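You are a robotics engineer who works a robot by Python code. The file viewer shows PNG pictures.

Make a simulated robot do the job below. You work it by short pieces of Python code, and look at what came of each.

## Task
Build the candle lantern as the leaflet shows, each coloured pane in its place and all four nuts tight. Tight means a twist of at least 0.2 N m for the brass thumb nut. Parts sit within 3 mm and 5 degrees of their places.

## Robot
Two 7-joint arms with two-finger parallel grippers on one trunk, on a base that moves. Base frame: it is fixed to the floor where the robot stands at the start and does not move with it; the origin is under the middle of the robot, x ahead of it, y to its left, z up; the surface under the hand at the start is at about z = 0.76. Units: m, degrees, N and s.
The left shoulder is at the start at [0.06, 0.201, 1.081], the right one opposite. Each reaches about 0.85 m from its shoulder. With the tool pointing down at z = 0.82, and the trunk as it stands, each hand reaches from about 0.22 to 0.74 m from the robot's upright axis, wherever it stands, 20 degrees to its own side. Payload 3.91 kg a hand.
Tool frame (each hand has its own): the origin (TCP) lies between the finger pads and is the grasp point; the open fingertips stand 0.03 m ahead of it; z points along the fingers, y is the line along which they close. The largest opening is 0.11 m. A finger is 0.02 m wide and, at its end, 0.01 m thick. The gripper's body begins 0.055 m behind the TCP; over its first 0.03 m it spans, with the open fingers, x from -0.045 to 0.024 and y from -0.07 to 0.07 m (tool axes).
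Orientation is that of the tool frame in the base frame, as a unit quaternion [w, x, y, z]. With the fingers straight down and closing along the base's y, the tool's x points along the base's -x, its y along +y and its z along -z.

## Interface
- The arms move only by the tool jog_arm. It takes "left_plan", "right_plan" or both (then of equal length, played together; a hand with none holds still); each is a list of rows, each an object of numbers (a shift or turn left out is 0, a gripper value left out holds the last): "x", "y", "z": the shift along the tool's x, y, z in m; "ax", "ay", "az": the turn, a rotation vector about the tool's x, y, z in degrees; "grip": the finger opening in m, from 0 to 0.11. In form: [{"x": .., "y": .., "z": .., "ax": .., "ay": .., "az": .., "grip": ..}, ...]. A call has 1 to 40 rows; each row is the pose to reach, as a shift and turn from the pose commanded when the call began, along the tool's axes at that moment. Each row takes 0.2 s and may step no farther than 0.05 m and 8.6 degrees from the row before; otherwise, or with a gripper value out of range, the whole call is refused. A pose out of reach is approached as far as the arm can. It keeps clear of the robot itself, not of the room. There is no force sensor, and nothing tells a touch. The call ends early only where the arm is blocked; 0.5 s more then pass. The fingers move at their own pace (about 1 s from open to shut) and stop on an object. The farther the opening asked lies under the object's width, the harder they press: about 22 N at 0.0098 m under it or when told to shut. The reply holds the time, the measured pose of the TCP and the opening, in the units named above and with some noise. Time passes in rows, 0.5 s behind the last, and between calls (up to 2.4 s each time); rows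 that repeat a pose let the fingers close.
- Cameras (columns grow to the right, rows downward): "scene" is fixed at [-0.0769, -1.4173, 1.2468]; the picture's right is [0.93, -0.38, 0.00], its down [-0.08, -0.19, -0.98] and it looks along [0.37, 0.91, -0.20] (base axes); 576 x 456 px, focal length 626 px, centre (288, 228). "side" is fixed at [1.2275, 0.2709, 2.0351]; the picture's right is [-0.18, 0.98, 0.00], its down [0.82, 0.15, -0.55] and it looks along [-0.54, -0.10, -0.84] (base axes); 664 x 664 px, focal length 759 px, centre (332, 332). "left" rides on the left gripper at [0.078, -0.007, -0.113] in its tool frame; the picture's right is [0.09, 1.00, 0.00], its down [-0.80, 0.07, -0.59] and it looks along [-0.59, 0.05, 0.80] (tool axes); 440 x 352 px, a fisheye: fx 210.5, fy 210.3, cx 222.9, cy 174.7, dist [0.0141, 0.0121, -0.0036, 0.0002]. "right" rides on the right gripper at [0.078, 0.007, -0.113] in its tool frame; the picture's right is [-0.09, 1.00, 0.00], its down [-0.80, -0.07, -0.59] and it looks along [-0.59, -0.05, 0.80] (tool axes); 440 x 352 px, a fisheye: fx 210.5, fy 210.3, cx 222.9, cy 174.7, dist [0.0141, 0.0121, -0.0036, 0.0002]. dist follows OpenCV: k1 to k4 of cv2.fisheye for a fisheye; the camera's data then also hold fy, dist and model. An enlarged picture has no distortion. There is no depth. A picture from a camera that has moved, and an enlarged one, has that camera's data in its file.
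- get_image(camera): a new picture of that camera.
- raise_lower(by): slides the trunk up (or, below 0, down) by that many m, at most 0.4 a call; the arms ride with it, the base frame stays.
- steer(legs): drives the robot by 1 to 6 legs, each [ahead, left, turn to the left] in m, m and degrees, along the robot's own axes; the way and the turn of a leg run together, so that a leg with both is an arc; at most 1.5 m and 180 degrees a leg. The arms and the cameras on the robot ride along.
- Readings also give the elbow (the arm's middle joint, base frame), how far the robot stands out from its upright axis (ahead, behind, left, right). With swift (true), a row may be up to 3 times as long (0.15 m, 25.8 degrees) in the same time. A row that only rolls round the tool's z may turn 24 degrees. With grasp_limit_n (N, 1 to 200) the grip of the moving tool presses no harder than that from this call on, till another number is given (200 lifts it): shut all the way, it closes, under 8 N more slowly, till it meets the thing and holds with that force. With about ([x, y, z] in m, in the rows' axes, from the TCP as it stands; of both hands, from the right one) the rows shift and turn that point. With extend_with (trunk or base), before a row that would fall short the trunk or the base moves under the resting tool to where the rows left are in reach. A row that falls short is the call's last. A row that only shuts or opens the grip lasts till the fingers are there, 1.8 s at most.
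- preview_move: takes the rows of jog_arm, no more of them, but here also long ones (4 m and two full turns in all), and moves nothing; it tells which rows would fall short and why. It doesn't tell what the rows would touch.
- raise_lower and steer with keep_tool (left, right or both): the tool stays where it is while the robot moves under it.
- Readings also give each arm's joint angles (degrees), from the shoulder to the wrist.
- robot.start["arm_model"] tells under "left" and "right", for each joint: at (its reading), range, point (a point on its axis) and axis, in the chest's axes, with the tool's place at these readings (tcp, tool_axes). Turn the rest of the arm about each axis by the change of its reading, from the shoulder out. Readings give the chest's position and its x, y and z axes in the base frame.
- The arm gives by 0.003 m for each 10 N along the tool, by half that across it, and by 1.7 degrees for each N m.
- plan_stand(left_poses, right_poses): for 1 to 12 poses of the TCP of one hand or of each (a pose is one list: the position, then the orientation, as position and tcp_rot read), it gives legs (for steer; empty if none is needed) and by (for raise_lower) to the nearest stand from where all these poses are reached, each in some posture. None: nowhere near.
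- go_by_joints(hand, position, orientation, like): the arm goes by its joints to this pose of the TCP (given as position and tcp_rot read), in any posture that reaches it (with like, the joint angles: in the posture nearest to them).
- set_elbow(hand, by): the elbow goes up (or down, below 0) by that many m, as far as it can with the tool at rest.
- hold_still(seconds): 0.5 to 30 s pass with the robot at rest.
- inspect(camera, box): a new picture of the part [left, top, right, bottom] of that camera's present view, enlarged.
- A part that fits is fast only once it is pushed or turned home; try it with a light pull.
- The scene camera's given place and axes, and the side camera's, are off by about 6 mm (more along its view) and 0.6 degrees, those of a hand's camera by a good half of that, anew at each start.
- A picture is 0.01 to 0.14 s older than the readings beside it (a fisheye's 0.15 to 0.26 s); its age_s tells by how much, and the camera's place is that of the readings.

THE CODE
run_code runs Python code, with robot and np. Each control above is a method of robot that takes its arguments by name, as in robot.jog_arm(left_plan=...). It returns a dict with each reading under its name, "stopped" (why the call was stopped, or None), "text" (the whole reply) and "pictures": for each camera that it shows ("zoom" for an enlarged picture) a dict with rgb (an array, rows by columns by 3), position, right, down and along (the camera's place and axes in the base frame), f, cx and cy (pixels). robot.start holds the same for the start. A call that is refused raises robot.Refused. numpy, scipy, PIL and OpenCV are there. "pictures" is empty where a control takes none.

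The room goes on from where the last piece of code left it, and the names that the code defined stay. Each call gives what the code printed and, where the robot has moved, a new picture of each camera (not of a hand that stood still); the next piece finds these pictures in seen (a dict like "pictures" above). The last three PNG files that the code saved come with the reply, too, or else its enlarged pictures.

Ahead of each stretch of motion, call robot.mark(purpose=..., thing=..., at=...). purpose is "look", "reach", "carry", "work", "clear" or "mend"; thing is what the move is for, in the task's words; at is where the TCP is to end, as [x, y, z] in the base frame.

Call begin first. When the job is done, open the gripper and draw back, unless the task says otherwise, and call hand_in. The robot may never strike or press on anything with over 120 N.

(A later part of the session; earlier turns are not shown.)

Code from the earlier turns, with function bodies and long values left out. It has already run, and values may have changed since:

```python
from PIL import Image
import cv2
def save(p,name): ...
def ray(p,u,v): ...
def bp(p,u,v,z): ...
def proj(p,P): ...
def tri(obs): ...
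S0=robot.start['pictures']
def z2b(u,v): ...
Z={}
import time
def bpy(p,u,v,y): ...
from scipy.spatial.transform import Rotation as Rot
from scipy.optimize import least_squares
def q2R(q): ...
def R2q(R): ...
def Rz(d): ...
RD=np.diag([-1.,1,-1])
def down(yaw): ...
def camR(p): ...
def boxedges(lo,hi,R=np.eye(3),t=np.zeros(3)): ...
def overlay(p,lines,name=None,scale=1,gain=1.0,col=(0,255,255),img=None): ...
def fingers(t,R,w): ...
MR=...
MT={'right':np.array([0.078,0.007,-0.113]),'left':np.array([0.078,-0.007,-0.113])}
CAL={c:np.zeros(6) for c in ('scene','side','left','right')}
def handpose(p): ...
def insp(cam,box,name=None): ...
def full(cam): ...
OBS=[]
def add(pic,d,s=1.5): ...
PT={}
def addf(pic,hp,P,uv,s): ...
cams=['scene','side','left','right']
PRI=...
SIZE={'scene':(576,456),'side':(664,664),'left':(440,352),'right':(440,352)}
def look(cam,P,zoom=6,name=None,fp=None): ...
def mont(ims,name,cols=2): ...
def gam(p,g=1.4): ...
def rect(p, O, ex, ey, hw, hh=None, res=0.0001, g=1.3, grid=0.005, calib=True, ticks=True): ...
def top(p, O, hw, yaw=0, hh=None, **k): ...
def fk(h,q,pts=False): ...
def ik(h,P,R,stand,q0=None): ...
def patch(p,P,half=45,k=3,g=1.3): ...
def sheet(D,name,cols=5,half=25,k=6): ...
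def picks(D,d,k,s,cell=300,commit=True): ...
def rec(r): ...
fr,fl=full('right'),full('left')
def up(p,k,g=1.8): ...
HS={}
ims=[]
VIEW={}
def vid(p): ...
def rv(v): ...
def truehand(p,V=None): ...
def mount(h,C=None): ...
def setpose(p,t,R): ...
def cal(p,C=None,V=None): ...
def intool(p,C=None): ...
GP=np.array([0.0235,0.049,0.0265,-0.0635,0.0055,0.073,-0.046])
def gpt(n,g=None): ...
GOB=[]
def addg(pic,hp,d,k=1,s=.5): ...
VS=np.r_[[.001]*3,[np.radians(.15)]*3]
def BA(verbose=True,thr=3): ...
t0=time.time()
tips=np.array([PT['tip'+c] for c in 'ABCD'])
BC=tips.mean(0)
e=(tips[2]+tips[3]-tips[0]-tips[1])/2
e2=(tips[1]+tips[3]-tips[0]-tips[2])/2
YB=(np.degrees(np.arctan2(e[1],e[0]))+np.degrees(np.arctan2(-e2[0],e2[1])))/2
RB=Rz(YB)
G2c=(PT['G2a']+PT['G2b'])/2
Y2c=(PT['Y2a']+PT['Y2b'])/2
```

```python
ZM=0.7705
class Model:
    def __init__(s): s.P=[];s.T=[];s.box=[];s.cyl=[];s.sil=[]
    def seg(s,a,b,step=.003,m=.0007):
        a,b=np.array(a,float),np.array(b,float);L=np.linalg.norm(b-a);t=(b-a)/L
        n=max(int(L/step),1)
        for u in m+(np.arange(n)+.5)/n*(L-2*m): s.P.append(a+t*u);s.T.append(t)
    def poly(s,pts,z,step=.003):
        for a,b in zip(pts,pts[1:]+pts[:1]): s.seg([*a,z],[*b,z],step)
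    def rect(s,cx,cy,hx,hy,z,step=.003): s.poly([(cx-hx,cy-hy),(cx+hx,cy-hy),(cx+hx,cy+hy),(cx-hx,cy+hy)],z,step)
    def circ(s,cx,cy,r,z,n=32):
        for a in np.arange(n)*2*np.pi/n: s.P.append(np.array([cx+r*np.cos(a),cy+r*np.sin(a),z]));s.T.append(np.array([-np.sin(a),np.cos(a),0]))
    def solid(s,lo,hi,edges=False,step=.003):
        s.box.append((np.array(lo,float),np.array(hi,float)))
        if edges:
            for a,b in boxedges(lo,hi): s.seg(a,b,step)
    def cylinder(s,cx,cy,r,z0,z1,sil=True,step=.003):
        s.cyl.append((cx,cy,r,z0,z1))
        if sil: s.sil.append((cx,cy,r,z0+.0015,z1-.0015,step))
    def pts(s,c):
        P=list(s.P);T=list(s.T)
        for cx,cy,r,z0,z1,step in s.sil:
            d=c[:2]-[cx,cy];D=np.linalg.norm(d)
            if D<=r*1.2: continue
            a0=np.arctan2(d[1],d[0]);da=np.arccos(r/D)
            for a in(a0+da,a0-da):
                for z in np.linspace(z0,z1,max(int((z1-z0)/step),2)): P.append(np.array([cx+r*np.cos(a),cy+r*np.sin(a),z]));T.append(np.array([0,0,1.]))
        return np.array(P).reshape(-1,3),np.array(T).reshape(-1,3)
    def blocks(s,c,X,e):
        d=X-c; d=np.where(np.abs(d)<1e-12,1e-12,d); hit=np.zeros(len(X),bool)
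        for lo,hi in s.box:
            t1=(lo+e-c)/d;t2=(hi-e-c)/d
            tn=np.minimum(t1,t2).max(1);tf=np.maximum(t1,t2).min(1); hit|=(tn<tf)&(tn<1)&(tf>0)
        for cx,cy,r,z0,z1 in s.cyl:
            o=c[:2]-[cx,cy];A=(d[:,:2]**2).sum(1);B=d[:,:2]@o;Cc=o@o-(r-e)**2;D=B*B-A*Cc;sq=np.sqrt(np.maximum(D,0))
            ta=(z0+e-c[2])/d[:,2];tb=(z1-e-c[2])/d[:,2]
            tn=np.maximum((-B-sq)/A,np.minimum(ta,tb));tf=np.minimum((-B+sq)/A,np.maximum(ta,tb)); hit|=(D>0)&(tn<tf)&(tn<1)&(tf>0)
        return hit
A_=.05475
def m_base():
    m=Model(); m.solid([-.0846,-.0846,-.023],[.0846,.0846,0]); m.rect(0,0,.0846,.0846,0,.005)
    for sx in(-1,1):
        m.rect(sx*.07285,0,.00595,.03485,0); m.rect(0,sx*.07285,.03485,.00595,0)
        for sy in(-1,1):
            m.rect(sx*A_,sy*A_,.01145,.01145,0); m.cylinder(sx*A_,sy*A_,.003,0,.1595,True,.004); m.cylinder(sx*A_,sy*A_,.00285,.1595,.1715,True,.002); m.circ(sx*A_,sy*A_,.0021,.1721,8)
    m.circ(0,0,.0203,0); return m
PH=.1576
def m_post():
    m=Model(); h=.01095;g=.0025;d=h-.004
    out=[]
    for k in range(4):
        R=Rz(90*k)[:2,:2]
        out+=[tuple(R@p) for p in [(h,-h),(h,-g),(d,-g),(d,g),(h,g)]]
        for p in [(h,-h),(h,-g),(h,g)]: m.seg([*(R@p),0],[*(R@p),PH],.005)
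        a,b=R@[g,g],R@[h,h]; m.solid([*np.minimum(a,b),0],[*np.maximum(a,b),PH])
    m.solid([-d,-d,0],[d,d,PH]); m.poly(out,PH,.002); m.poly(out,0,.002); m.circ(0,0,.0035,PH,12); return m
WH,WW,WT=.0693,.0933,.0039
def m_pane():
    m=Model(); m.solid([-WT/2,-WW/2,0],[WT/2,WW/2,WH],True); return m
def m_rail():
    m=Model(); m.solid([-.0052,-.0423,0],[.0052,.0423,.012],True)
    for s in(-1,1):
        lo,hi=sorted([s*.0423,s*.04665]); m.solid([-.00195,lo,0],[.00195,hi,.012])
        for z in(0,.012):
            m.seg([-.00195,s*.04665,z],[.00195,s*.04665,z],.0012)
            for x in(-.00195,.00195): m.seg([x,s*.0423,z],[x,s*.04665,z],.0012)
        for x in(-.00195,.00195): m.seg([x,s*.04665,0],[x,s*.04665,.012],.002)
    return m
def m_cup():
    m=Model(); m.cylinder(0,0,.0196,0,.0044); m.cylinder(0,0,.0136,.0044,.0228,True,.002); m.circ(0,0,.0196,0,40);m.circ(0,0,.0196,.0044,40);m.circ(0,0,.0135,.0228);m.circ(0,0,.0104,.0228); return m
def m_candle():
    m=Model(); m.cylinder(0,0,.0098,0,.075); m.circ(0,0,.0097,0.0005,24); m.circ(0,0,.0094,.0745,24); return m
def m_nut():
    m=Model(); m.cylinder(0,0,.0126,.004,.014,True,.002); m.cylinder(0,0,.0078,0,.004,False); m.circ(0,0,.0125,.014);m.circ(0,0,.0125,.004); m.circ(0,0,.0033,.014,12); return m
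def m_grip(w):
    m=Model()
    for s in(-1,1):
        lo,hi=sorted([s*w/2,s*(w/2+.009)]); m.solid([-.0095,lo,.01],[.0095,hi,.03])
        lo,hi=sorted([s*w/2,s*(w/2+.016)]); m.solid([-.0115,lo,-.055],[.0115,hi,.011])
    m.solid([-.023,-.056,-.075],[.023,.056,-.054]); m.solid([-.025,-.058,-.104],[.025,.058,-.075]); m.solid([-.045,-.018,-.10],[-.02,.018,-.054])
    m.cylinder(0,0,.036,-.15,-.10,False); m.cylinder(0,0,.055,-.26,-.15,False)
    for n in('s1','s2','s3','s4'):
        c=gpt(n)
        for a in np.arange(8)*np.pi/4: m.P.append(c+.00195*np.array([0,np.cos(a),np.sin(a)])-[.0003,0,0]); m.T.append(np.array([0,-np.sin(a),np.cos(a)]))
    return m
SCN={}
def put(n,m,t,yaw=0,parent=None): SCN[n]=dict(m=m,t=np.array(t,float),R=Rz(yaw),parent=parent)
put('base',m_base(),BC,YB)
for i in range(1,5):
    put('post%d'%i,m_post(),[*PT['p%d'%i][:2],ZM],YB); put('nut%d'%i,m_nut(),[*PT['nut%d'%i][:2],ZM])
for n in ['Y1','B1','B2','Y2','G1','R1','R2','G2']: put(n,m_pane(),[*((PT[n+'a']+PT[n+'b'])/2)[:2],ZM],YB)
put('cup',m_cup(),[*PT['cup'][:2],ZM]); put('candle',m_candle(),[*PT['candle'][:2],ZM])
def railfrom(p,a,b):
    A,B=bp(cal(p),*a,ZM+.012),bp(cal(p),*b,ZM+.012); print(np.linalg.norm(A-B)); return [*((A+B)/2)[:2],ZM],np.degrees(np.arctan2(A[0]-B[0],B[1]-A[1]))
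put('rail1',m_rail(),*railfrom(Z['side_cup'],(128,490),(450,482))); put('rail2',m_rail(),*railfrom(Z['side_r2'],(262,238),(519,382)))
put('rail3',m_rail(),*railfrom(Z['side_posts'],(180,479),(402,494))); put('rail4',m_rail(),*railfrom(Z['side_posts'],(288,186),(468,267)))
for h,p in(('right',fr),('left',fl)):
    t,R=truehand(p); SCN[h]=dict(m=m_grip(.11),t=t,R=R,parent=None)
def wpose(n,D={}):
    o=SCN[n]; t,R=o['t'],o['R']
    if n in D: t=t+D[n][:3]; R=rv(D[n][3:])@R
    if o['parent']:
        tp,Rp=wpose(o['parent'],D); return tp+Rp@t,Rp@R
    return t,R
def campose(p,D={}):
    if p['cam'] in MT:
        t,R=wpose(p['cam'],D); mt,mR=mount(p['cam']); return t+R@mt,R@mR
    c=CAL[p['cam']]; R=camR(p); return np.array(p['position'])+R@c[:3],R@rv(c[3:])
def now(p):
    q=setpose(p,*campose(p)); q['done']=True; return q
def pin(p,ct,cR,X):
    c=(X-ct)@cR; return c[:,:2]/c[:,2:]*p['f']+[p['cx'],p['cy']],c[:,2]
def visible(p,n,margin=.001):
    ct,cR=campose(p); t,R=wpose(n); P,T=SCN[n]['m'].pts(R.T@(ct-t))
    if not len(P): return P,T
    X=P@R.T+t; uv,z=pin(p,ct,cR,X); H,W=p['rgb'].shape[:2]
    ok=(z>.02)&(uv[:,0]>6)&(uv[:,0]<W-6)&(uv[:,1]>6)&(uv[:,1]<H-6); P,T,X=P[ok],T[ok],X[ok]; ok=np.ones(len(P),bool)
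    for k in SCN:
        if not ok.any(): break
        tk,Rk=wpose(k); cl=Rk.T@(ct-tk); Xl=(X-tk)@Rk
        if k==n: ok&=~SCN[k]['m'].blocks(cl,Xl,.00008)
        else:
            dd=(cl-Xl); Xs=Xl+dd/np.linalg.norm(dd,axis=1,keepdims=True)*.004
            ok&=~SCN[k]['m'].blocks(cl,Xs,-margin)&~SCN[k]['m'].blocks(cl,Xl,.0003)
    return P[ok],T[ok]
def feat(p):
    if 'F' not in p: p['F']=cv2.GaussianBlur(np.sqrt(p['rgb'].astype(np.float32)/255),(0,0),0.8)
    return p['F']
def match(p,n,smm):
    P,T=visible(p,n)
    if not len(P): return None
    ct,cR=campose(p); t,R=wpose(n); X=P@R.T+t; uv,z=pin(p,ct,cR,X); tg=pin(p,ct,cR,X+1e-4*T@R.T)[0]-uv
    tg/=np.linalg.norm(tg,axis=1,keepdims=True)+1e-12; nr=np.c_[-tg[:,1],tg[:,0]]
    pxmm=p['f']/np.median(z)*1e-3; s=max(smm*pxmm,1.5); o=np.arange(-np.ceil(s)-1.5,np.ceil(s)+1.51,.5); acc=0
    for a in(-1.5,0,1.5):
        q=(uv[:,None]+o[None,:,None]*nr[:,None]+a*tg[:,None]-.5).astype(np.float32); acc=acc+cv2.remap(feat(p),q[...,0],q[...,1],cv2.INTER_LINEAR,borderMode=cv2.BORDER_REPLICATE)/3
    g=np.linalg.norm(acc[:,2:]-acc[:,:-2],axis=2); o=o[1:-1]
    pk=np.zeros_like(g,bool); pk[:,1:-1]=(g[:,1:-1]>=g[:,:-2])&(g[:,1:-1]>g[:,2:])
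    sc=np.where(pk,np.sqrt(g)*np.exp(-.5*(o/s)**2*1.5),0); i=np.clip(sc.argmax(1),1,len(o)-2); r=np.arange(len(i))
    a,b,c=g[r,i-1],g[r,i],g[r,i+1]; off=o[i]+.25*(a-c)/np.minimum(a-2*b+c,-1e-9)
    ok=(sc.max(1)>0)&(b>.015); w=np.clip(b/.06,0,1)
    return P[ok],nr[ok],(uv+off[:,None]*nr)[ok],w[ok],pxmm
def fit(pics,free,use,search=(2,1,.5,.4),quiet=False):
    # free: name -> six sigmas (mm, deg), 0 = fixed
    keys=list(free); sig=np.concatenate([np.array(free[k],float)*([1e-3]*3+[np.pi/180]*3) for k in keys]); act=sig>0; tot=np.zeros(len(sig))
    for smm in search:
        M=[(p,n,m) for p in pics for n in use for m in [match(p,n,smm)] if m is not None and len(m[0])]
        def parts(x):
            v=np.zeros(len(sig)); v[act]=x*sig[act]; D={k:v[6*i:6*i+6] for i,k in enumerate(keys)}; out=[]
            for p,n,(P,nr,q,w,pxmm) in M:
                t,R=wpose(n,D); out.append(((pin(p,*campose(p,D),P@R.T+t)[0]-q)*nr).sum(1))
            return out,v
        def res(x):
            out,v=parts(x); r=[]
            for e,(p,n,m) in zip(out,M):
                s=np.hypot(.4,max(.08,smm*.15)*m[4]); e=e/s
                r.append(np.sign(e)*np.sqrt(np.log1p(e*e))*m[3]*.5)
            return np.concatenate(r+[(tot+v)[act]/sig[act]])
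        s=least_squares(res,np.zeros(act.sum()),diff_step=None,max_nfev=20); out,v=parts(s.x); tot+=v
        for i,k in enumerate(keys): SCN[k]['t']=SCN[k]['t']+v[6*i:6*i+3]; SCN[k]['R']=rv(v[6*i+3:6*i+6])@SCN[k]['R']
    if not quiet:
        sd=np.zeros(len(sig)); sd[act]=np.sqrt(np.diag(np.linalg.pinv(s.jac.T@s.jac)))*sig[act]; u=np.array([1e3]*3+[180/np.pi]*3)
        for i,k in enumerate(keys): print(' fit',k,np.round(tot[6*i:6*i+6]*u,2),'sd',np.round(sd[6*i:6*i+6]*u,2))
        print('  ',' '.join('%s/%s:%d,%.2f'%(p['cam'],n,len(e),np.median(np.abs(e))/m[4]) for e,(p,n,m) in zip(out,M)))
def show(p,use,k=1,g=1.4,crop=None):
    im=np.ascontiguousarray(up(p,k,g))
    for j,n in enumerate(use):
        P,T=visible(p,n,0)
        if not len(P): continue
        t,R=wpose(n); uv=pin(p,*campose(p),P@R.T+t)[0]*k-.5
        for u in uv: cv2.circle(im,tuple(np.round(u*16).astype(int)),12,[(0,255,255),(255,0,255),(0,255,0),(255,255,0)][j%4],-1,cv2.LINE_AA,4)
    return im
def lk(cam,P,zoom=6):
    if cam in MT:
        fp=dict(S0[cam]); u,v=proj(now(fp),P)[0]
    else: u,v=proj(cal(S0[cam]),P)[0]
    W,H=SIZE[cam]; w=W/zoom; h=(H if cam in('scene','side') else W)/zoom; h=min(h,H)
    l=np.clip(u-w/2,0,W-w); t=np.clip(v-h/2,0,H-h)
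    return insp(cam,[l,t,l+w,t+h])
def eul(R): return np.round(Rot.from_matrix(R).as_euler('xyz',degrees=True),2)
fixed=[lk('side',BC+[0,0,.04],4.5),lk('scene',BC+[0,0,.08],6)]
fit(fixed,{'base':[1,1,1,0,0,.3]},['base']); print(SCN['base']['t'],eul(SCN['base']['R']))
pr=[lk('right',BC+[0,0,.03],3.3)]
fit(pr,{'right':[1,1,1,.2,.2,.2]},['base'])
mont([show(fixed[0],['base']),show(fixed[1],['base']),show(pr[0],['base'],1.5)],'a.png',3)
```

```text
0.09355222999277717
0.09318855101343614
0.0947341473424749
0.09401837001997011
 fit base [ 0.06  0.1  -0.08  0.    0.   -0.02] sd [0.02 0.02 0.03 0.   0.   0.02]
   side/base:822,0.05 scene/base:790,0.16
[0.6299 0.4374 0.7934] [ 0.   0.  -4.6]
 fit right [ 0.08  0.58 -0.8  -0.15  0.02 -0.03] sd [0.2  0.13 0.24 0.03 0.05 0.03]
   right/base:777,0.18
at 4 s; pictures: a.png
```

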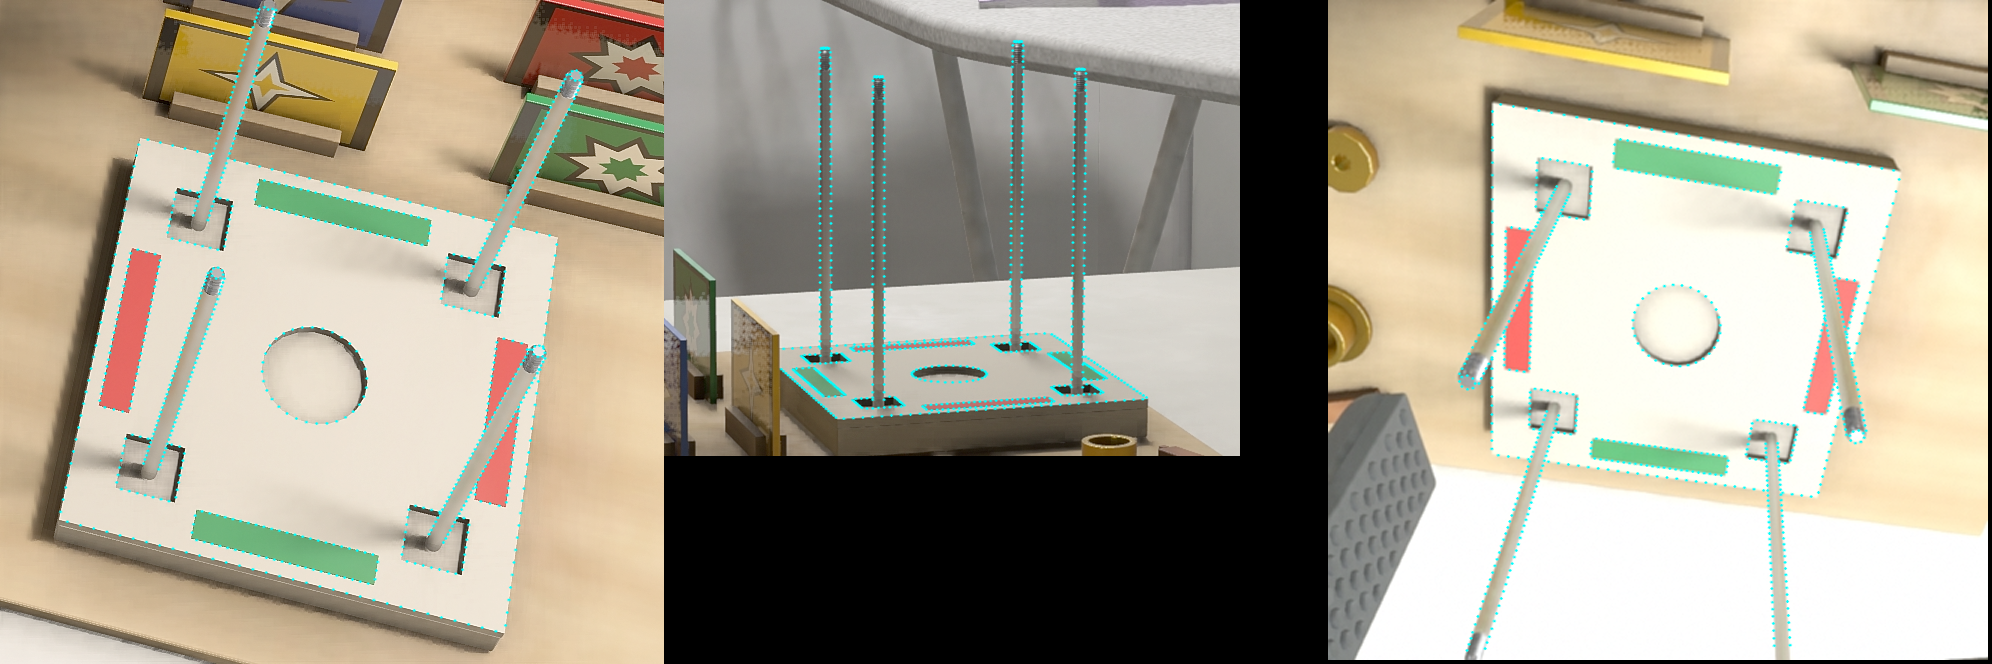

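```python
def mid(n):
    t,R=wpose(n); return t+R@SCN[n]['m'].pts(np.array([1.,0,0]))[0].mean(0)
def fixedpics(P,z=6): return [lk('side',P,z),lk('scene',P,z)]
ims=[]
for n in ['cup','candle','post1','post2','post3','post4','nut1','nut2','nut3','nut4','rail1','rail2','rail3','rail4','Y1','B1','B2','Y2','G1','R1','R2','G2']:
    pics=fixedpics(mid(n)); rnd=n[:3] in('cup','can','nut')
    fit(pics,{n:[1,1,.5,0,0,0 if rnd else 1.5]},[n],search=(1,.6,.4,.3)); print('   ->',SCN[n]['t'],eul(SCN[n]['R']))
    if n in('cup','post4','rail3','rail4','candle','G1'): ims.append(show(pics[0],[n],2)[364:964,364:964])
mont(ims,'a.png',3)
```

```text
fit cup [ 0.36 -0.57  0.43  0.    0.    0.  ] sd [0.05 0.05 0.07 0.   0.   0.  ]
   side/cup:134,0.15 scene/cup:133,0.17
   -> [0.6511 0.2682 0.7709] [0. 0. 0.]
 fit candle [ 0.01  0.16 -0.    0.    0.    0.  ] sd [0.12 0.13 0.5  0.   0.   0.  ]
   side/candle:44,0.10 scene/candle:42,0.08
   -> [ 0.4914 -0.2003  0.7705] [0. 0. 0.]
 fit post1 [ 0.08  0.01 -0.03  0.    0.   -0.13] sd [0.04 0.04 0.05 0.   0.   0.13]
   side/post1:305,0.06 scene/post1:301,0.14
   -> [ 0.6192 -0.2211  0.7705] [ 0.   0.  -4.7]
 fit post2 [ 0.05  0.03 -0.05  0.    0.   -0.01] sd [0.04 0.04 0.05 0.   0.   0.13]
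   side/post2:306,0.05 scene/post2:272,0.13
   -> [ 0.6249 -0.1517  0.7705] [ 0.    0.   -4.59]
 fit post3 [-0.11 -0.01 -0.1   0.    0.    0.05] sd [0.04 0.04 0.05 0.   0.   0.14]
   side/post3:306,0.05 scene/post3:272,0.13
   -> [ 0.6305 -0.0823  0.7704] [ 0.    0.   -4.53]
 fit post4 [ 0.1   0.01 -0.07  0.    0.   -0.06] sd [0.04 0.03 0.06 0.   0.   0.13]
   side/post4:302,0.04 scene/post4:272,0.17
   -> [ 0.6362 -0.0129  0.7704] [ 0.    0.   -4.64]
 fit nut1 [0.18 0.15 0.01 0.   0.   0.  ] sd [0.08 0.09 0.07 0.   0.   0.  ]
   side/nut1:62,0.14 scene/nut1:66,0.12
   -> [0.3361 0.0668 0.7705] [0. 0. 0.]
 fit nut2 [-0.01 -0.06  0.05  0.    0.    0.  ] sd [0.08 0.07 0.07 0.   0.   0.  ]
   side/nut2:62,0.11 scene/nut2:59,0.12
   -> [0.4457 0.0456 0.7705] [0. 0. 0.]
 fit nut3 [ 0.13  0.05 -0.06  0.    0.    0.  ] sd [0.08 0.08 0.07 0.   0.   0.  ]
   side/nut3:62,0.11 scene/nut3:65,0.13
   -> [0.3721 0.325  0.7704] [0. 0. 0.]
 fit nut4 [0.05 0.06 0.07 0.   0.   0.  ] sd [0.08 0.07 0.08 0.   0.   0.  ]
   side/nut4:61,0.09 scene/nut4:65,0.15
   -> [0.5702 0.2917 0.7706] [0. 0. 0.]
 fit rail1 [ 0.03 -0.1  -0.18  0.    0.   -0.07] sd [0.05 0.06 0.06 0.   0.   0.09]
   side/rail1:147,0.13 scene/rail1:141,0.31
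   -> [0.7005 0.2458 0.7703] [ 0.    0.   12.13]
 fit rail2 [-0.64 -0.14 -0.06  0.    0.   -0.03] sd [0.05 0.07 0.11 0.   0.   0.08]
   side/rail2:136,0.14 scene/rail2:141,0.16
   -> [0.589  0.1267 0.7704] [  0.     0.   -21.23]
 fit rail3 [ 0.04 -0.88  0.06  0.    0.   -0.42] sd [0.06 0.08 0.1  0.   0.   0.09]
   side/rail3:136,0.18 scene/rail3:49,0.18
   -> [ 0.6673 -0.1392  0.7706] [0.   0.   6.05]
 fit rail4 [ 0.48 -0.48  0.24  0.    0.   -0.53] sd [0.08 0.08 0.12 0.   0.   0.08]
   side/rail4:113,0.30 scene/rail4:95,0.30
   -> [ 0.5379 -0.14    0.7707] [  0.    0.  -16.2]
 fit Y1 [ 0.09 -0.05  0.25  0.    0.   -0.12] sd [0.05 0.05 0.09 0.   0.   0.07]
   side/Y1:112,0.08 scene/Y1:145,0.20
   -> [0.367  0.4187 0.7707] [ 0.   0.  -4.7]
 fit B1 [-0.05 -0.13  0.15  0.    0.   -0.16] sd [0.04 0.04 0.07 0.   0.   0.06]
   side/B1:133,0.06 scene/B1:145,0.17
   -> [0.4145 0.4148 0.7706] [ 0.    0.   -4.73]
 fit B2 [ 0.18  0.    0.21  0.    0.   -0.16] sd [0.04 0.04 0.07 0.   0.   0.06]
   side/B2:143,0.06 scene/B2:141,0.19
   -> [0.4621 0.4109 0.7707] [ 0.    0.   -4.73]
 fit Y2 [-0.08 -0.12  0.21  0.    0.   -0.14] sd [0.04 0.05 0.07 0.   0.   0.06]
   side/Y2:136,0.05 scene/Y2:141,0.14
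   -> [0.5098 0.4072 0.7707] [ 0.    0.   -4.72]
 fit G1 [ 0.01 -0.2   0.16  0.    0.   -0.1 ] sd [0.04 0.05 0.06 0.   0.   0.06]
   side/G1:126,0.07 scene/G1:146,0.12
   -> [0.3787 0.5626 0.7707] [ 0.    0.   -4.67]
 fit R1 [-0.16 -0.36  0.2   0.    0.   -0.08] sd [0.04 0.05 0.06 0.   0.   0.06]
   side/R1:135,0.07 scene/R1:144,0.08
   -> [0.4263 0.5587 0.7707] [ 0.    0.   -4.66]
 fit R2 [-0.28  0.12  0.16  0.    0.   -0.11] sd [0.04 0.04 0.06 0.   0.   0.06]
   side/R2:141,0.04 scene/R2:139,0.10
   -> [0.4739 0.5548 0.7707] [ 0.    0.   -4.68]
 fit G2 [ 0.01 -0.29  0.18  0.    0.   -0.14] sd [0.04 0.04 0.06 0.   0.   0.07]
   side/G2:134,0.08 scene/G2:135,0.09
   -> [0.5215 0.5509 0.7707] [ 0.    0.   -4.72]
at 4 s; pictures: a.png
```

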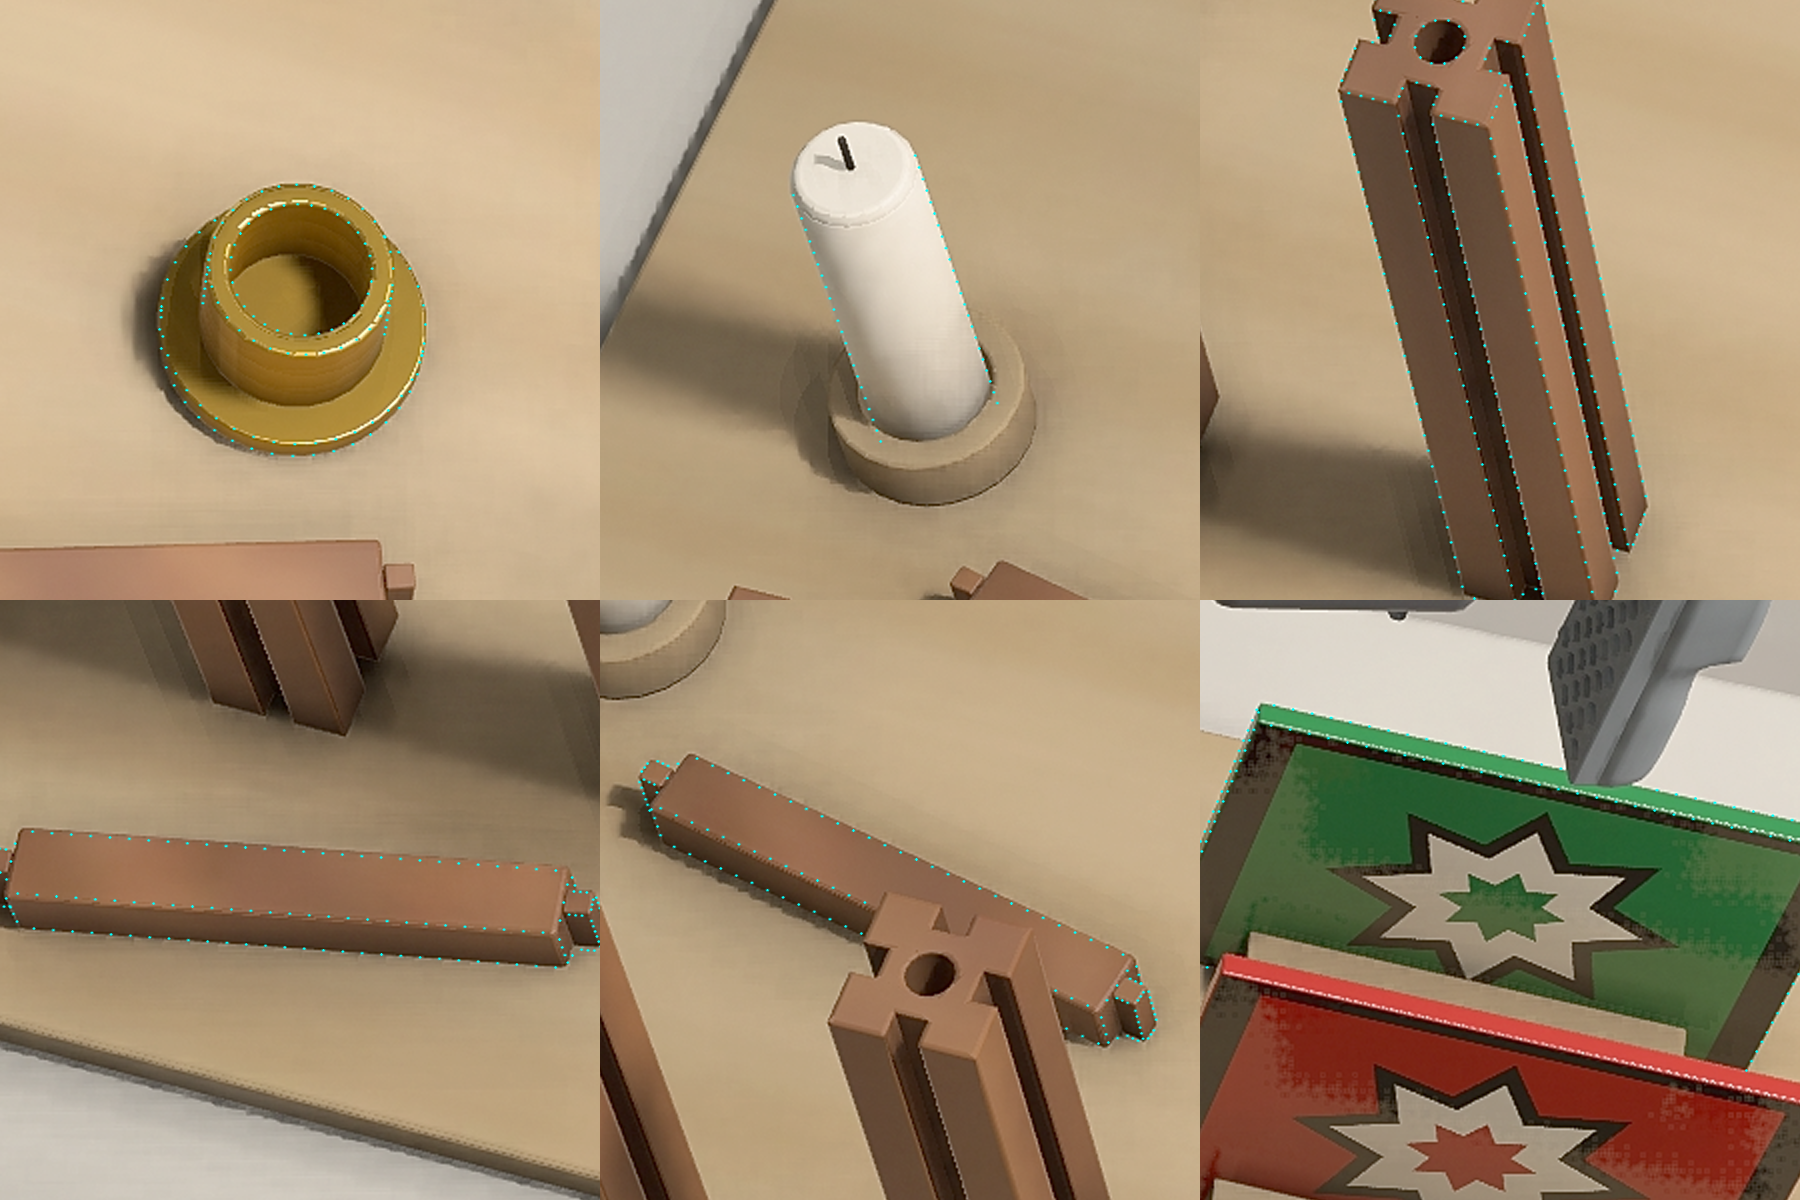

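```python
def m_roof():
    m=Model(); m.solid([-.0738,-.0738,0],[.0738,.0738,.008],True,.005); m.cylinder(0,0,.025,.008,.036); m.circ(0,0,.025,.036); m.circ(0,0,.02,.036)
    for sx in(-1,1):
        for sy in(-1,1): m.circ(sx*A_,sy*A_,.0037,.008,14)
    return m
hs=np.array([PT['h%d'%i] for i in range(1,5)]); e=hs[2]+hs[3]-hs[0]-hs[1]
put('roof',m_roof(),[*hs.mean(0)[:2],ZM],np.degrees(np.arctan2(e[1],e[0])))
def ori(yaw,rx=0,ry=0): return rv(np.radians([rx,ry,0]))@Rz(yaw)@RD
def unori(R,near=0):
    z=-R[:,2]; ax=np.cross([0,0,1],z); a=ax/max(np.linalg.norm(ax),1e-12)*np.arcsin(np.linalg.norm(ax))
    M=rv(a).T@R@RD.T; y=np.degrees(np.arctan2(M[1,0],M[0,0])); y+=360*np.round((near-y)/360)
    return np.array([y,*np.degrees(a[:2])])
def state(h,near=None): return np.r_[SCN[h]['t'],unori(SCN[h]['R'],CMD[h][3] if near is None else near)]
CMD={h:state(h,0) for h in MT}; BIAS={h:np.zeros(6) for h in MT}; GRIP={h:.11 for h in MT}; HIST=[]
def W(p,yaw=None,g=None,v=.045,r=.04,tilt=(0,0)): return dict(p=np.array(p,float),yaw=yaw,g=g,v=v,r=r,tilt=tilt)
def path(h,wps,acc=.016):
    S=[CMD[h].copy()]; yaw=CMD[h][3]+BIAS[h][3]
    for w in wps:
        yaw=yaw if w['yaw'] is None else w['yaw']; S.append(np.r_[w['p'],yaw,w['tilt']]-BIAS[h])
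    S=np.array(S); L=lambda d:np.maximum(np.linalg.norm(d[...,:3],axis=-1),np.linalg.norm(d[...,3:],axis=-1)*.045/8.)
    X=[S[0]];seg=[0];cur=S[0]
    def line(a,b,i):
        n=max(int(L(b-a)/.0002),2)
        for u in np.linspace(0,1,n+1)[1:]: X.append(a+(b-a)*u); seg.append(i)
    for i,w in enumerate(wps):
        b=S[i+1]
        if i<len(wps)-1 and w['r']>0:
            l0,l1=max(L(b-cur),1e-9),max(L(S[i+2]-b),1e-9); a=b+(cur-b)*min(w['r']/l0,1 if i==0 else .999); c=b+(S[i+2]-b)*min(w['r']/l1,.6)
            line(cur,a,i)
            for u in np.linspace(0,1,200)[1:]: X.append((1-u)**2*a+2*u*(1-u)*b+u*u*c); seg.append(i if u<.5 else i+1)
            cur=c
        else: line(cur,b,i); cur=b
    X=np.array(X);seg=np.array(seg);ds=np.maximum(L(np.diff(X,axis=0)),1e-9); v=np.array([wps[i]['v'] for i in seg],float); v[0]=v[-1]=0
    for i in range(1,len(v)): v[i]=min(v[i],np.sqrt(v[i-1]**2+2*acc*ds[i-1]))
    for i in range(len(v)-2,-1,-1): v[i]=min(v[i],np.sqrt(v[i+1]**2+2*acc*ds[i]))
    T=np.r_[0,np.cumsum(2*ds/np.maximum(v[1:]+v[:-1],1e-9))]; n=max(int(np.ceil(T[-1])),1); ts=np.arange(1,n+1)*T[-1]/n
    P=np.array([np.interp(ts,T,X[:,k]) for k in range(6)]).T; sg=seg[np.minimum(np.searchsorted(T,ts),len(T)-1)]
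    g=GRIP[h];G=[]
    for i in sg:
        for w in wps[:i+1]:
            if w['g'] is not None: g=w['g']
        G.append(g)
    return P,G
def torows(h,P,G):
    c=CMD[h];R0=ori(*c[3:]);rows=[]
    for s,g in zip(P,G):
        d=R0.T@(s[:3]-c[:3]); a=Rot.from_matrix(R0.T@ori(*s[3:])).as_rotvec(degrees=True)
        n=np.linalg.norm(a)
        if n>1e-6 and abs(s[3]-c[3])>150 and np.sign(a[2])!=np.sign(c[3]-s[3]): a=a/n*(n-360)
        rows.append(dict(zip(('x','y','z','ax','ay','az','grip'),[float(x) for x in (*d,*a,g)])))
    return rows
def surf(m,extra=(),step=.004):
    out=[]
    for lo,hi in list(m.box)+list(extra):
        ax=[np.linspace(lo[k],hi[k],max(int((hi[k]-lo[k])/step)+1,2)) for k in range(3)]; g=np.array(np.meshgrid(*ax)).reshape(3,-1).T
        out.append(g[(np.isclose(g,lo)|np.isclose(g,hi)).any(1)])
    for cx,cy,r,z0,z1 in m.cyl:
        a=np.linspace(0,2*np.pi,max(int(6.28*r/step),12),endpoint=False)
        for z in np.linspace(z0,z1,max(int((z1-z0)/step)+1,2)): out.append(np.c_[cx+r*np.cos(a),cy+r*np.sin(a),np.full(len(a),z)])
    return np.vstack(out)
def sdf(m,X):
    d=np.full(len(X),9.)
    for lo,hi in m.box:
        q=np.maximum(lo-X,X-hi); d=np.minimum(d,np.linalg.norm(np.maximum(q,0),axis=1)+np.minimum(q.max(1),0))
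    for cx,cy,r,z0,z1 in m.cyl:
        q=np.c_[np.hypot(X[:,0]-cx,X[:,1]-cy)-r,np.maximum(z0-X[:,2],X[:,2]-z1)]; d=np.minimum(d,np.linalg.norm(np.maximum(q,0),axis=1)+np.minimum(q.max(1),0))
    return d
CAMB=[(np.array([.068,-.022,-.14]),np.array([.104,.022,-.103])),(np.array([.03,-.015,-.128]),np.array([.07,.015,-.116]))]
def clear(h,P,G,lim=.02):
    held=[n for n in SCN if SCN[n]['parent']==h]; res={}; wnow=WID[h]; prev=CMD[h]; cache={}
    for i,(s,g) in enumerate(zip(P,G)):
        for u in(.34,.67,1):
            st_=prev+(s-prev)*u+BIAS[h]; t,R=st_[:3],ori(*st_[3:])
            if not held and i>=1: wnow+=np.clip(g-wnow,-.006,.006)
            k=round(wnow,3)
            if k not in cache: cache[k]=surf(m_grip(k),CAMB,.005)
            sets=[('hand',cache[k]@R.T+t)]
            for n in held:
                if n not in cache: cache[n]=surf(SCN[n]['m'])@SCN[n]['R'].T+SCN[n]['t']
                sets.append((n,cache[n]@R.T+t))
            for a,X in sets:
                lo,hi=X.min(0),X.max(0); d=lo[2]-ZM
                if d<res.get((a,'mat'),(lim,))[0]: res[a,'mat']=(d,i)
                for n in SCN:
                    if n==h or n in held: continue
                    tn,Rn=wpose(n)
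                    if np.linalg.norm(np.maximum(np.maximum(lo-tn,tn-hi),0))>.3: continue
                    d=sdf(SCN[n]['m'],(X-tn)@Rn).min()
                    if d<res.get((a,n),(lim,))[0]: res[a,n]=(d,i)
        prev=s
    return ' '.join('%s-%s:%.1f@%d'%(*k,v[0]*1000,v[1]) for k,v in res.items())
WID={h:.11 for h in MT}
def check(h,wps,**k):
    P,G=path(h,wps,**k); print(len(P),'rows; clear:',clear(h,P,G))
    if len(P)<=40: print('preview:',robot.preview_move(**{h+'_plan':torows(h,P,G)})['text'][:400])
def run(h,P,G,**kw):
    for i in range(0,len(P),40):
        r=robot.jog_arm(**{h+'_plan':torows(h,P[i:i+40],G[i:i+40])},**kw); CMD[h]=np.array(P[i:i+40][-1]); GRIP[h]=G[i:i+40][-1]
        if r['stopped']: print('STOPPED',r['stopped'],r['text']); break
    after(h,r); return r
def after(h,r):
    global LAST; LAST=r
    s=CMD[h]+BIAS[h]; WID[h]=r[h+'_gripper_width']; SCN[h].update(t=s[:3].copy(),R=ori(*s[3:]),m=m_grip(WID[h]))
    rd=np.r_[r[h+'_position'],unori(q2R(r[h+'_tcp_rot']),s[3])]
    print('t',r['time_s'],h,'aim',np.round(s,4),'read-aim',np.round((rd-s)*[1e3,1e3,1e3,1,1,1],1),'w',WID[h],'q',r[h+'_joint angles'],'trunk',r['trunk travel left (down, up)'][1])
    HIST.append(dict(h=h,cmd=CMD[h].copy(),rd=rd,q=r[h+'_joint angles'],t=r['time_s']))
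def go(h,wps,acc=.016,**kw): return run(h,*path(h,wps,acc),**kw)
def grip(h,g,**kw): return run(h,[CMD[h].copy()],[g],**kw)
YB=-4.62
c=SCN['cup']['t']; wp=[W([c[0],c[1],1.02],YB,g=.05,r=.08),W([c[0],c[1],.84],r=0),W([c[0],c[1],.8085],v=.02)]
print(CMD); check('right',wp)
```

```text
{'right': array([ 0.5269,  0.4564,  1.0786,  9.5779, -0.1685,  0.0516]), 'left': array([ 0.406 ,  0.8681,  1.0843,  9.5138, -0.1883,  0.057 ])}
13 rows; clear: hand-cup:6.4@12 hand-mat:8.0@12
preview: every row is in reach
at 4 s; pictures: scene, side
```

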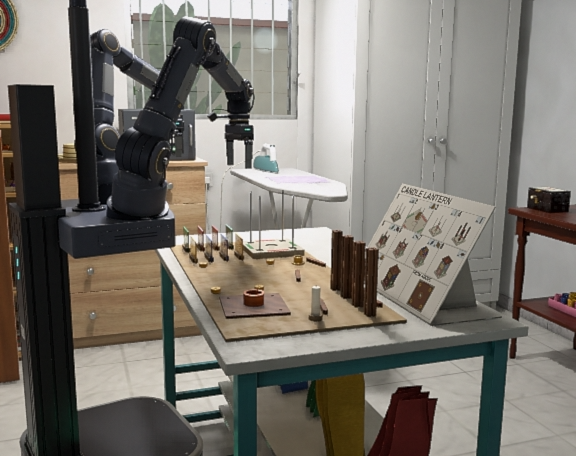

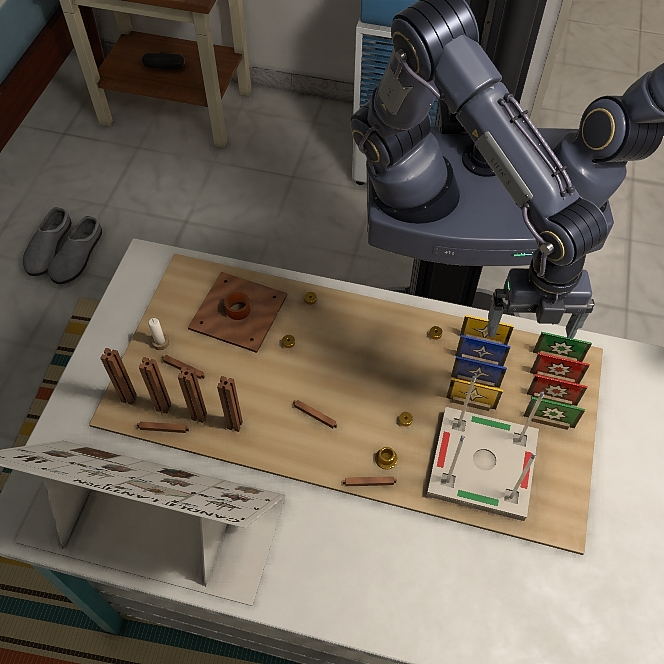

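```python
for h in MT: CMD[h][4:]=0
robot.mark(purpose='reach',thing='candle cup',at=[float(c[0]),float(c[1]),.8085])
go('right',wp)
def bias(h,setit=False):
    b=state(h)-CMD[h]; print('  true',np.round(state(h),4),'true-cmd',np.round(b*[1e3,1e3,1e3,1,1,1],2)); HIST[-1]['true']=state(h)
    if setit: BIAS[h]=b
    return b
def screws(h): t,R=wpose(h); return lk('side',t+R@[-.02,0,-.04],6)
pics=[lk('right',c+[0,0,.015],4),lk('right',SCN['nut4']['t'],4),lk('right',BC+[-.03,-.05,0],3),screws('right')]
fit(pics,{'right':[1.5,1.5,1.5,.3,.3,.3]},['cup','nut4','base','right','rail2'],search=(3,2,1,.5,.4)); bias('right')
mont([show(p,['cup','nut4','base','right','rail2']) for p in pics],'a.png',2)
```

```text
t 6.6 right aim [ 0.6511  0.2682  0.8085 -4.62    0.      0.    ] read-aim [ 0.6 -0.5 -1.1 -0.1 -0.1 -0.1] w 0.0499 q [-6.0, 63.4, -14.9, 83.4, -12.3, 34.1, 23.6] trunk 0.031
 fit right [-1.15 -0.95  2.29 -0.13  0.26  0.09] sd [0.04 0.04 0.08 0.03 0.05 0.02]
   right/cup:126,0.15 right/nut4:43,0.22 right/nut4:10,0.39 right/base:260,0.12 side/cup:43,0.13 side/base:46,0.03 side/right:32,0.17 side/rail2:41,0.15
  true [ 0.65    0.2673  0.8108 -4.5285 -0.1259  0.2571] true-cmd [-1.15 -0.95  2.29  0.09 -0.13  0.26]
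at 7 s; pictures: scene, right, side, a.png
```

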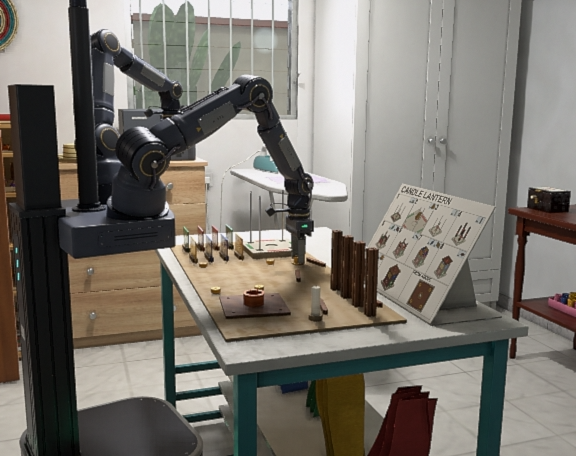

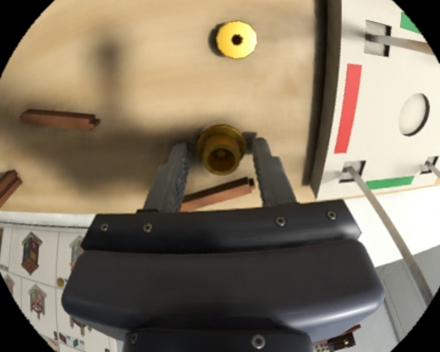

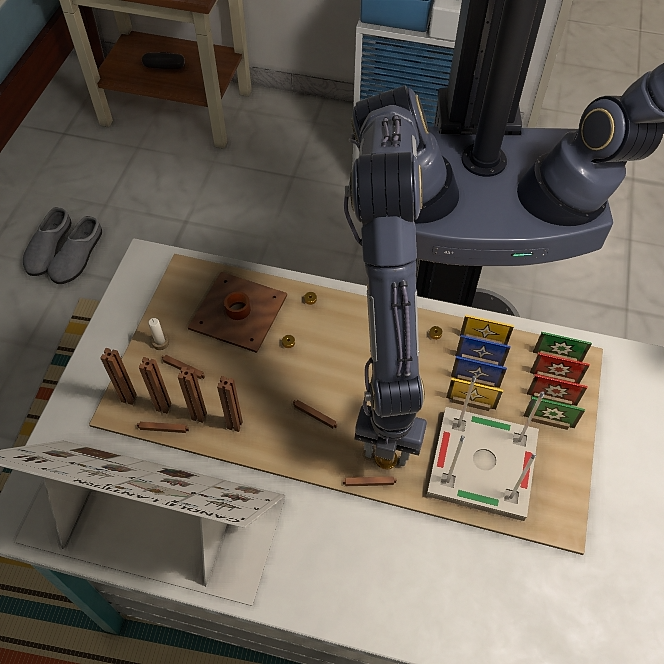

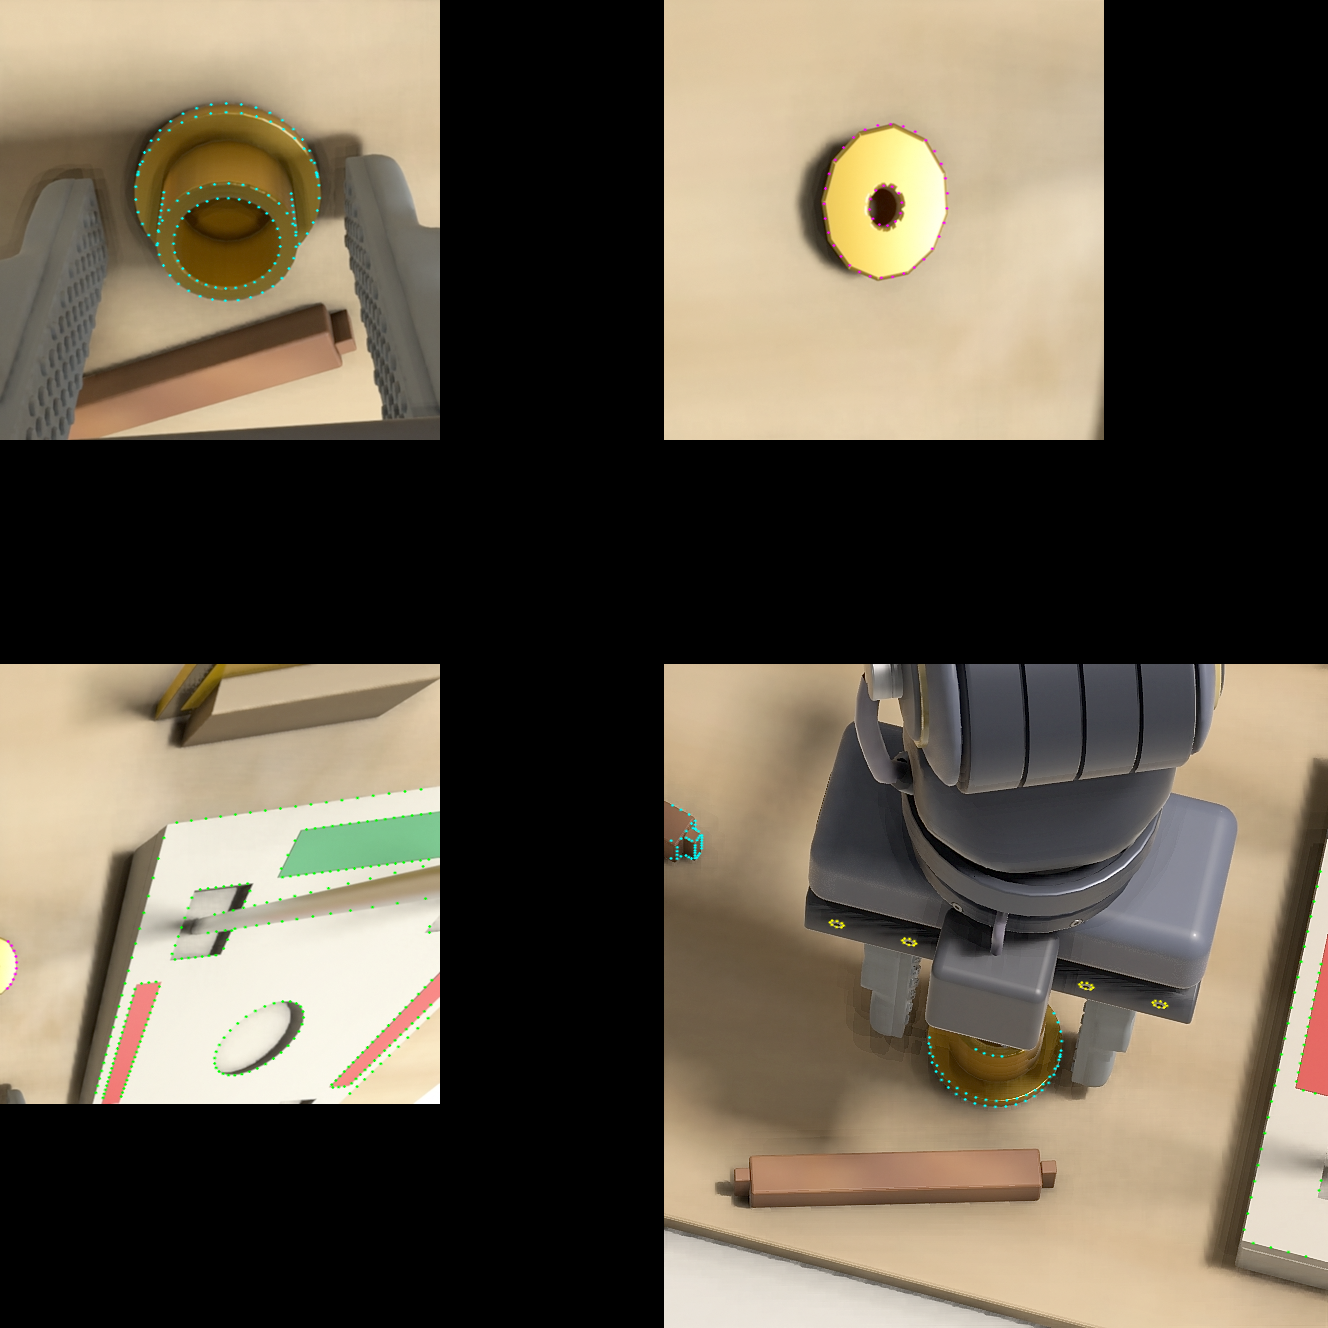

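```python
pics=[lk('right',c+[0,0,.015],4),lk('right',SCN['nut4']['t'],4),lk('right',BC+[-.03,-.05,0],3),screws('right')]
fit(pics,{'right':[1.5,1.5,1.5,.3,.3,.3]},['cup','nut4','base','right','rail2'],search=(3,2,1,.5,.4)); bias('right')
t,R=handpose(pics[0]); print(t,unori(R),[p['age_s'] for p in pics])
ps=lk('scene',c+[0,0,.05],6)
im=show(ps,['cup'],2,2.0); t,R=wpose('right'); 
im=overlay(now(ps),fingers(t,R,.05),None,2,img=im)
for n in('t1','t2','t3','t4'): cv2.drawMarker(im,tuple(np.round(proj(now(ps),t+R@gpt(n))[0]*2-.5).astype(int)),(255,0,0),cv2.MARKER_CROSS,7)
mont([im[100:800,250:900],show(pics[0],['cup'],1.5)],'a.png',2)
```

```text
fit right [-0.    0.   -0.02  0.    0.01  0.  ] sd [0.04 0.04 0.08 0.03 0.05 0.02]
   right/cup:124,0.15 right/nut4:43,0.20 right/nut4:10,0.39 right/base:261,0.12 side/cup:43,0.10 side/base:46,0.02 side/right:32,0.17 side/rail2:40,0.16
  true [ 0.65    0.2673  0.8108 -4.5269 -0.123   0.2691] true-cmd [-1.16 -0.95  2.27  0.09 -0.12  0.27]
[0.6503 0.2683 0.8092] [-4.7339 -0.0195  0.0057] [0.188, 0.188, 0.188, 0.049]
at 7 s; pictures: a.png
```

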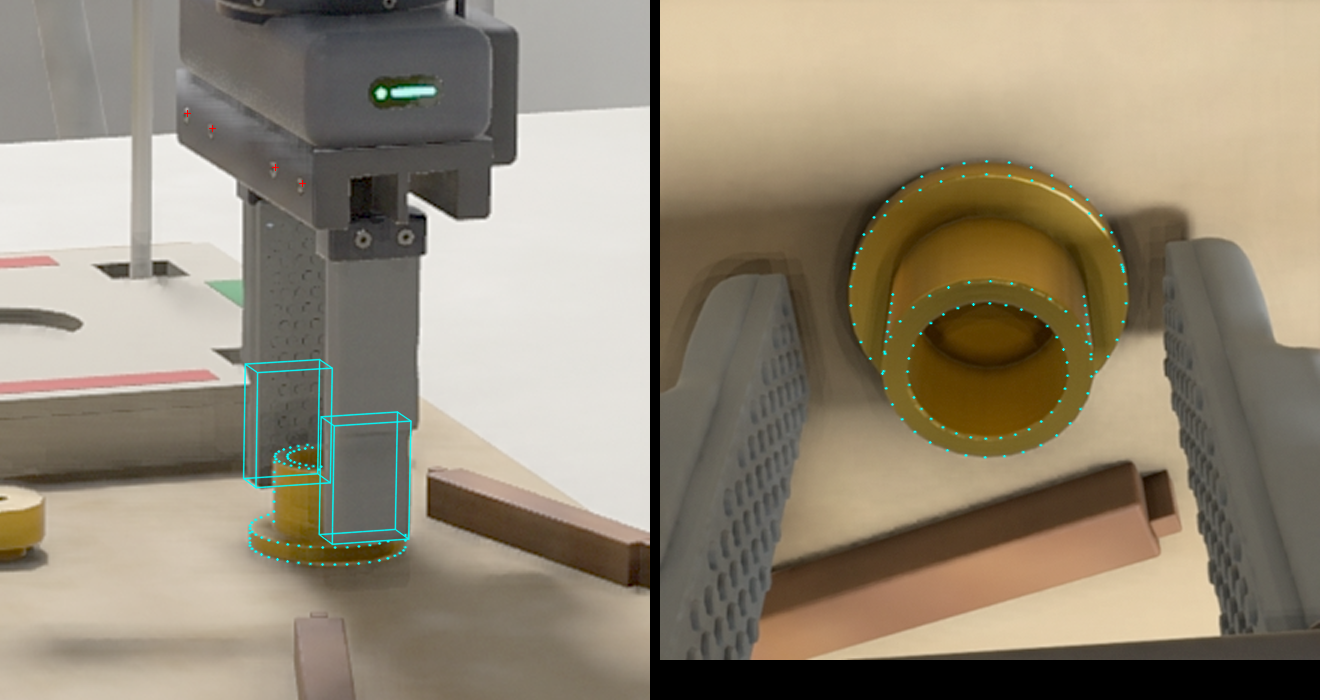

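```python
def attach(n,h):
    t,R=wpose(n); th,Rh=wpose(h); SCN[n].update(t=Rh.T@(t-th),R=Rh.T@R,parent=h)
def detach(n):
    t,R=wpose(n); SCN[n].update(t=t,R=R,parent=None)
def aim(h,p,yaw,tilt=(0,0)): return np.r_[p,yaw,tilt]-BIAS[h]
def closeat(h,p,yaw,g0,g=0.,tilt=(0,0),**kw):
    s=aim(h,p,yaw,tilt); return run(h,[s,s,s],[g0,g0,g],**kw)
bias('right',True)
closeat('right',[c[0],c[1],.8085],YB,.04)
pics=[lk('right',c+[0,0,.015],4),lk('right',SCN['nut4']['t'],4),lk('right',BC+[-.03,-.05,0],3),screws('right'),lk('scene',c+[0,0,.05],6)]
fit(pics,{'right':[1.5,1.5,1.5,.3,.3,.3],'cup':[1,1,.3,.5,.5,0]},['cup','nut4','base','right','rail2'],search=(2,1,.5,.4)); bias('right')
attach('cup','right'); print(SCN['cup']['t'],eul(SCN['cup']['R']))
Image.fromarray(show(pics[0],['cup'],1.5)).save('a.png')
```

```text
true [ 0.65    0.2673  0.8108 -4.5269 -0.123   0.2691] true-cmd [-1.16 -0.95  2.27  0.09 -0.12  0.27]
t 8.1 right aim [ 0.6511  0.2682  0.8085 -4.62    0.      0.    ] read-aim [ 1.8 -0.1 -2.1 -0.1 -0.  -0.2] w 0.0269 q [-5.8, 63.8, -14.8, 83.0, -12.2, 33.9, 23.5] trunk 0.031
 fit right [-0.2   0.24 -0.66 -0.03 -0.01  0.01] sd [0.05 0.05 0.11 0.03 0.04 0.02]
 fit cup [ 0.03  0.29 -0.03 -0.16 -0.24  0.  ] sd [0.09 0.1  0.1  0.27 0.25 0.  ]
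   right/cup:89,0.07 right/nut4:43,0.11 right/nut4:8,0.32 right/base:248,0.10 side/cup:26,0.15 side/base:46,0.02 side/right:32,0.08 side/rail2:42,0.15 scene/cup:73,0.26 scene/nut4:65,0.17 scene/base:412,0.18 scene/rail2:133,0.20
  true [ 0.6509  0.2685  0.8078 -4.6052 -0.0295 -0.0106] true-cmd [-1.36 -0.71  1.61  0.11 -0.15  0.26]
[-0.0002  0.0001  0.0369] [179.87   0.23 175.39]
at 8 s; pictures: scene, right, side, a.png
```

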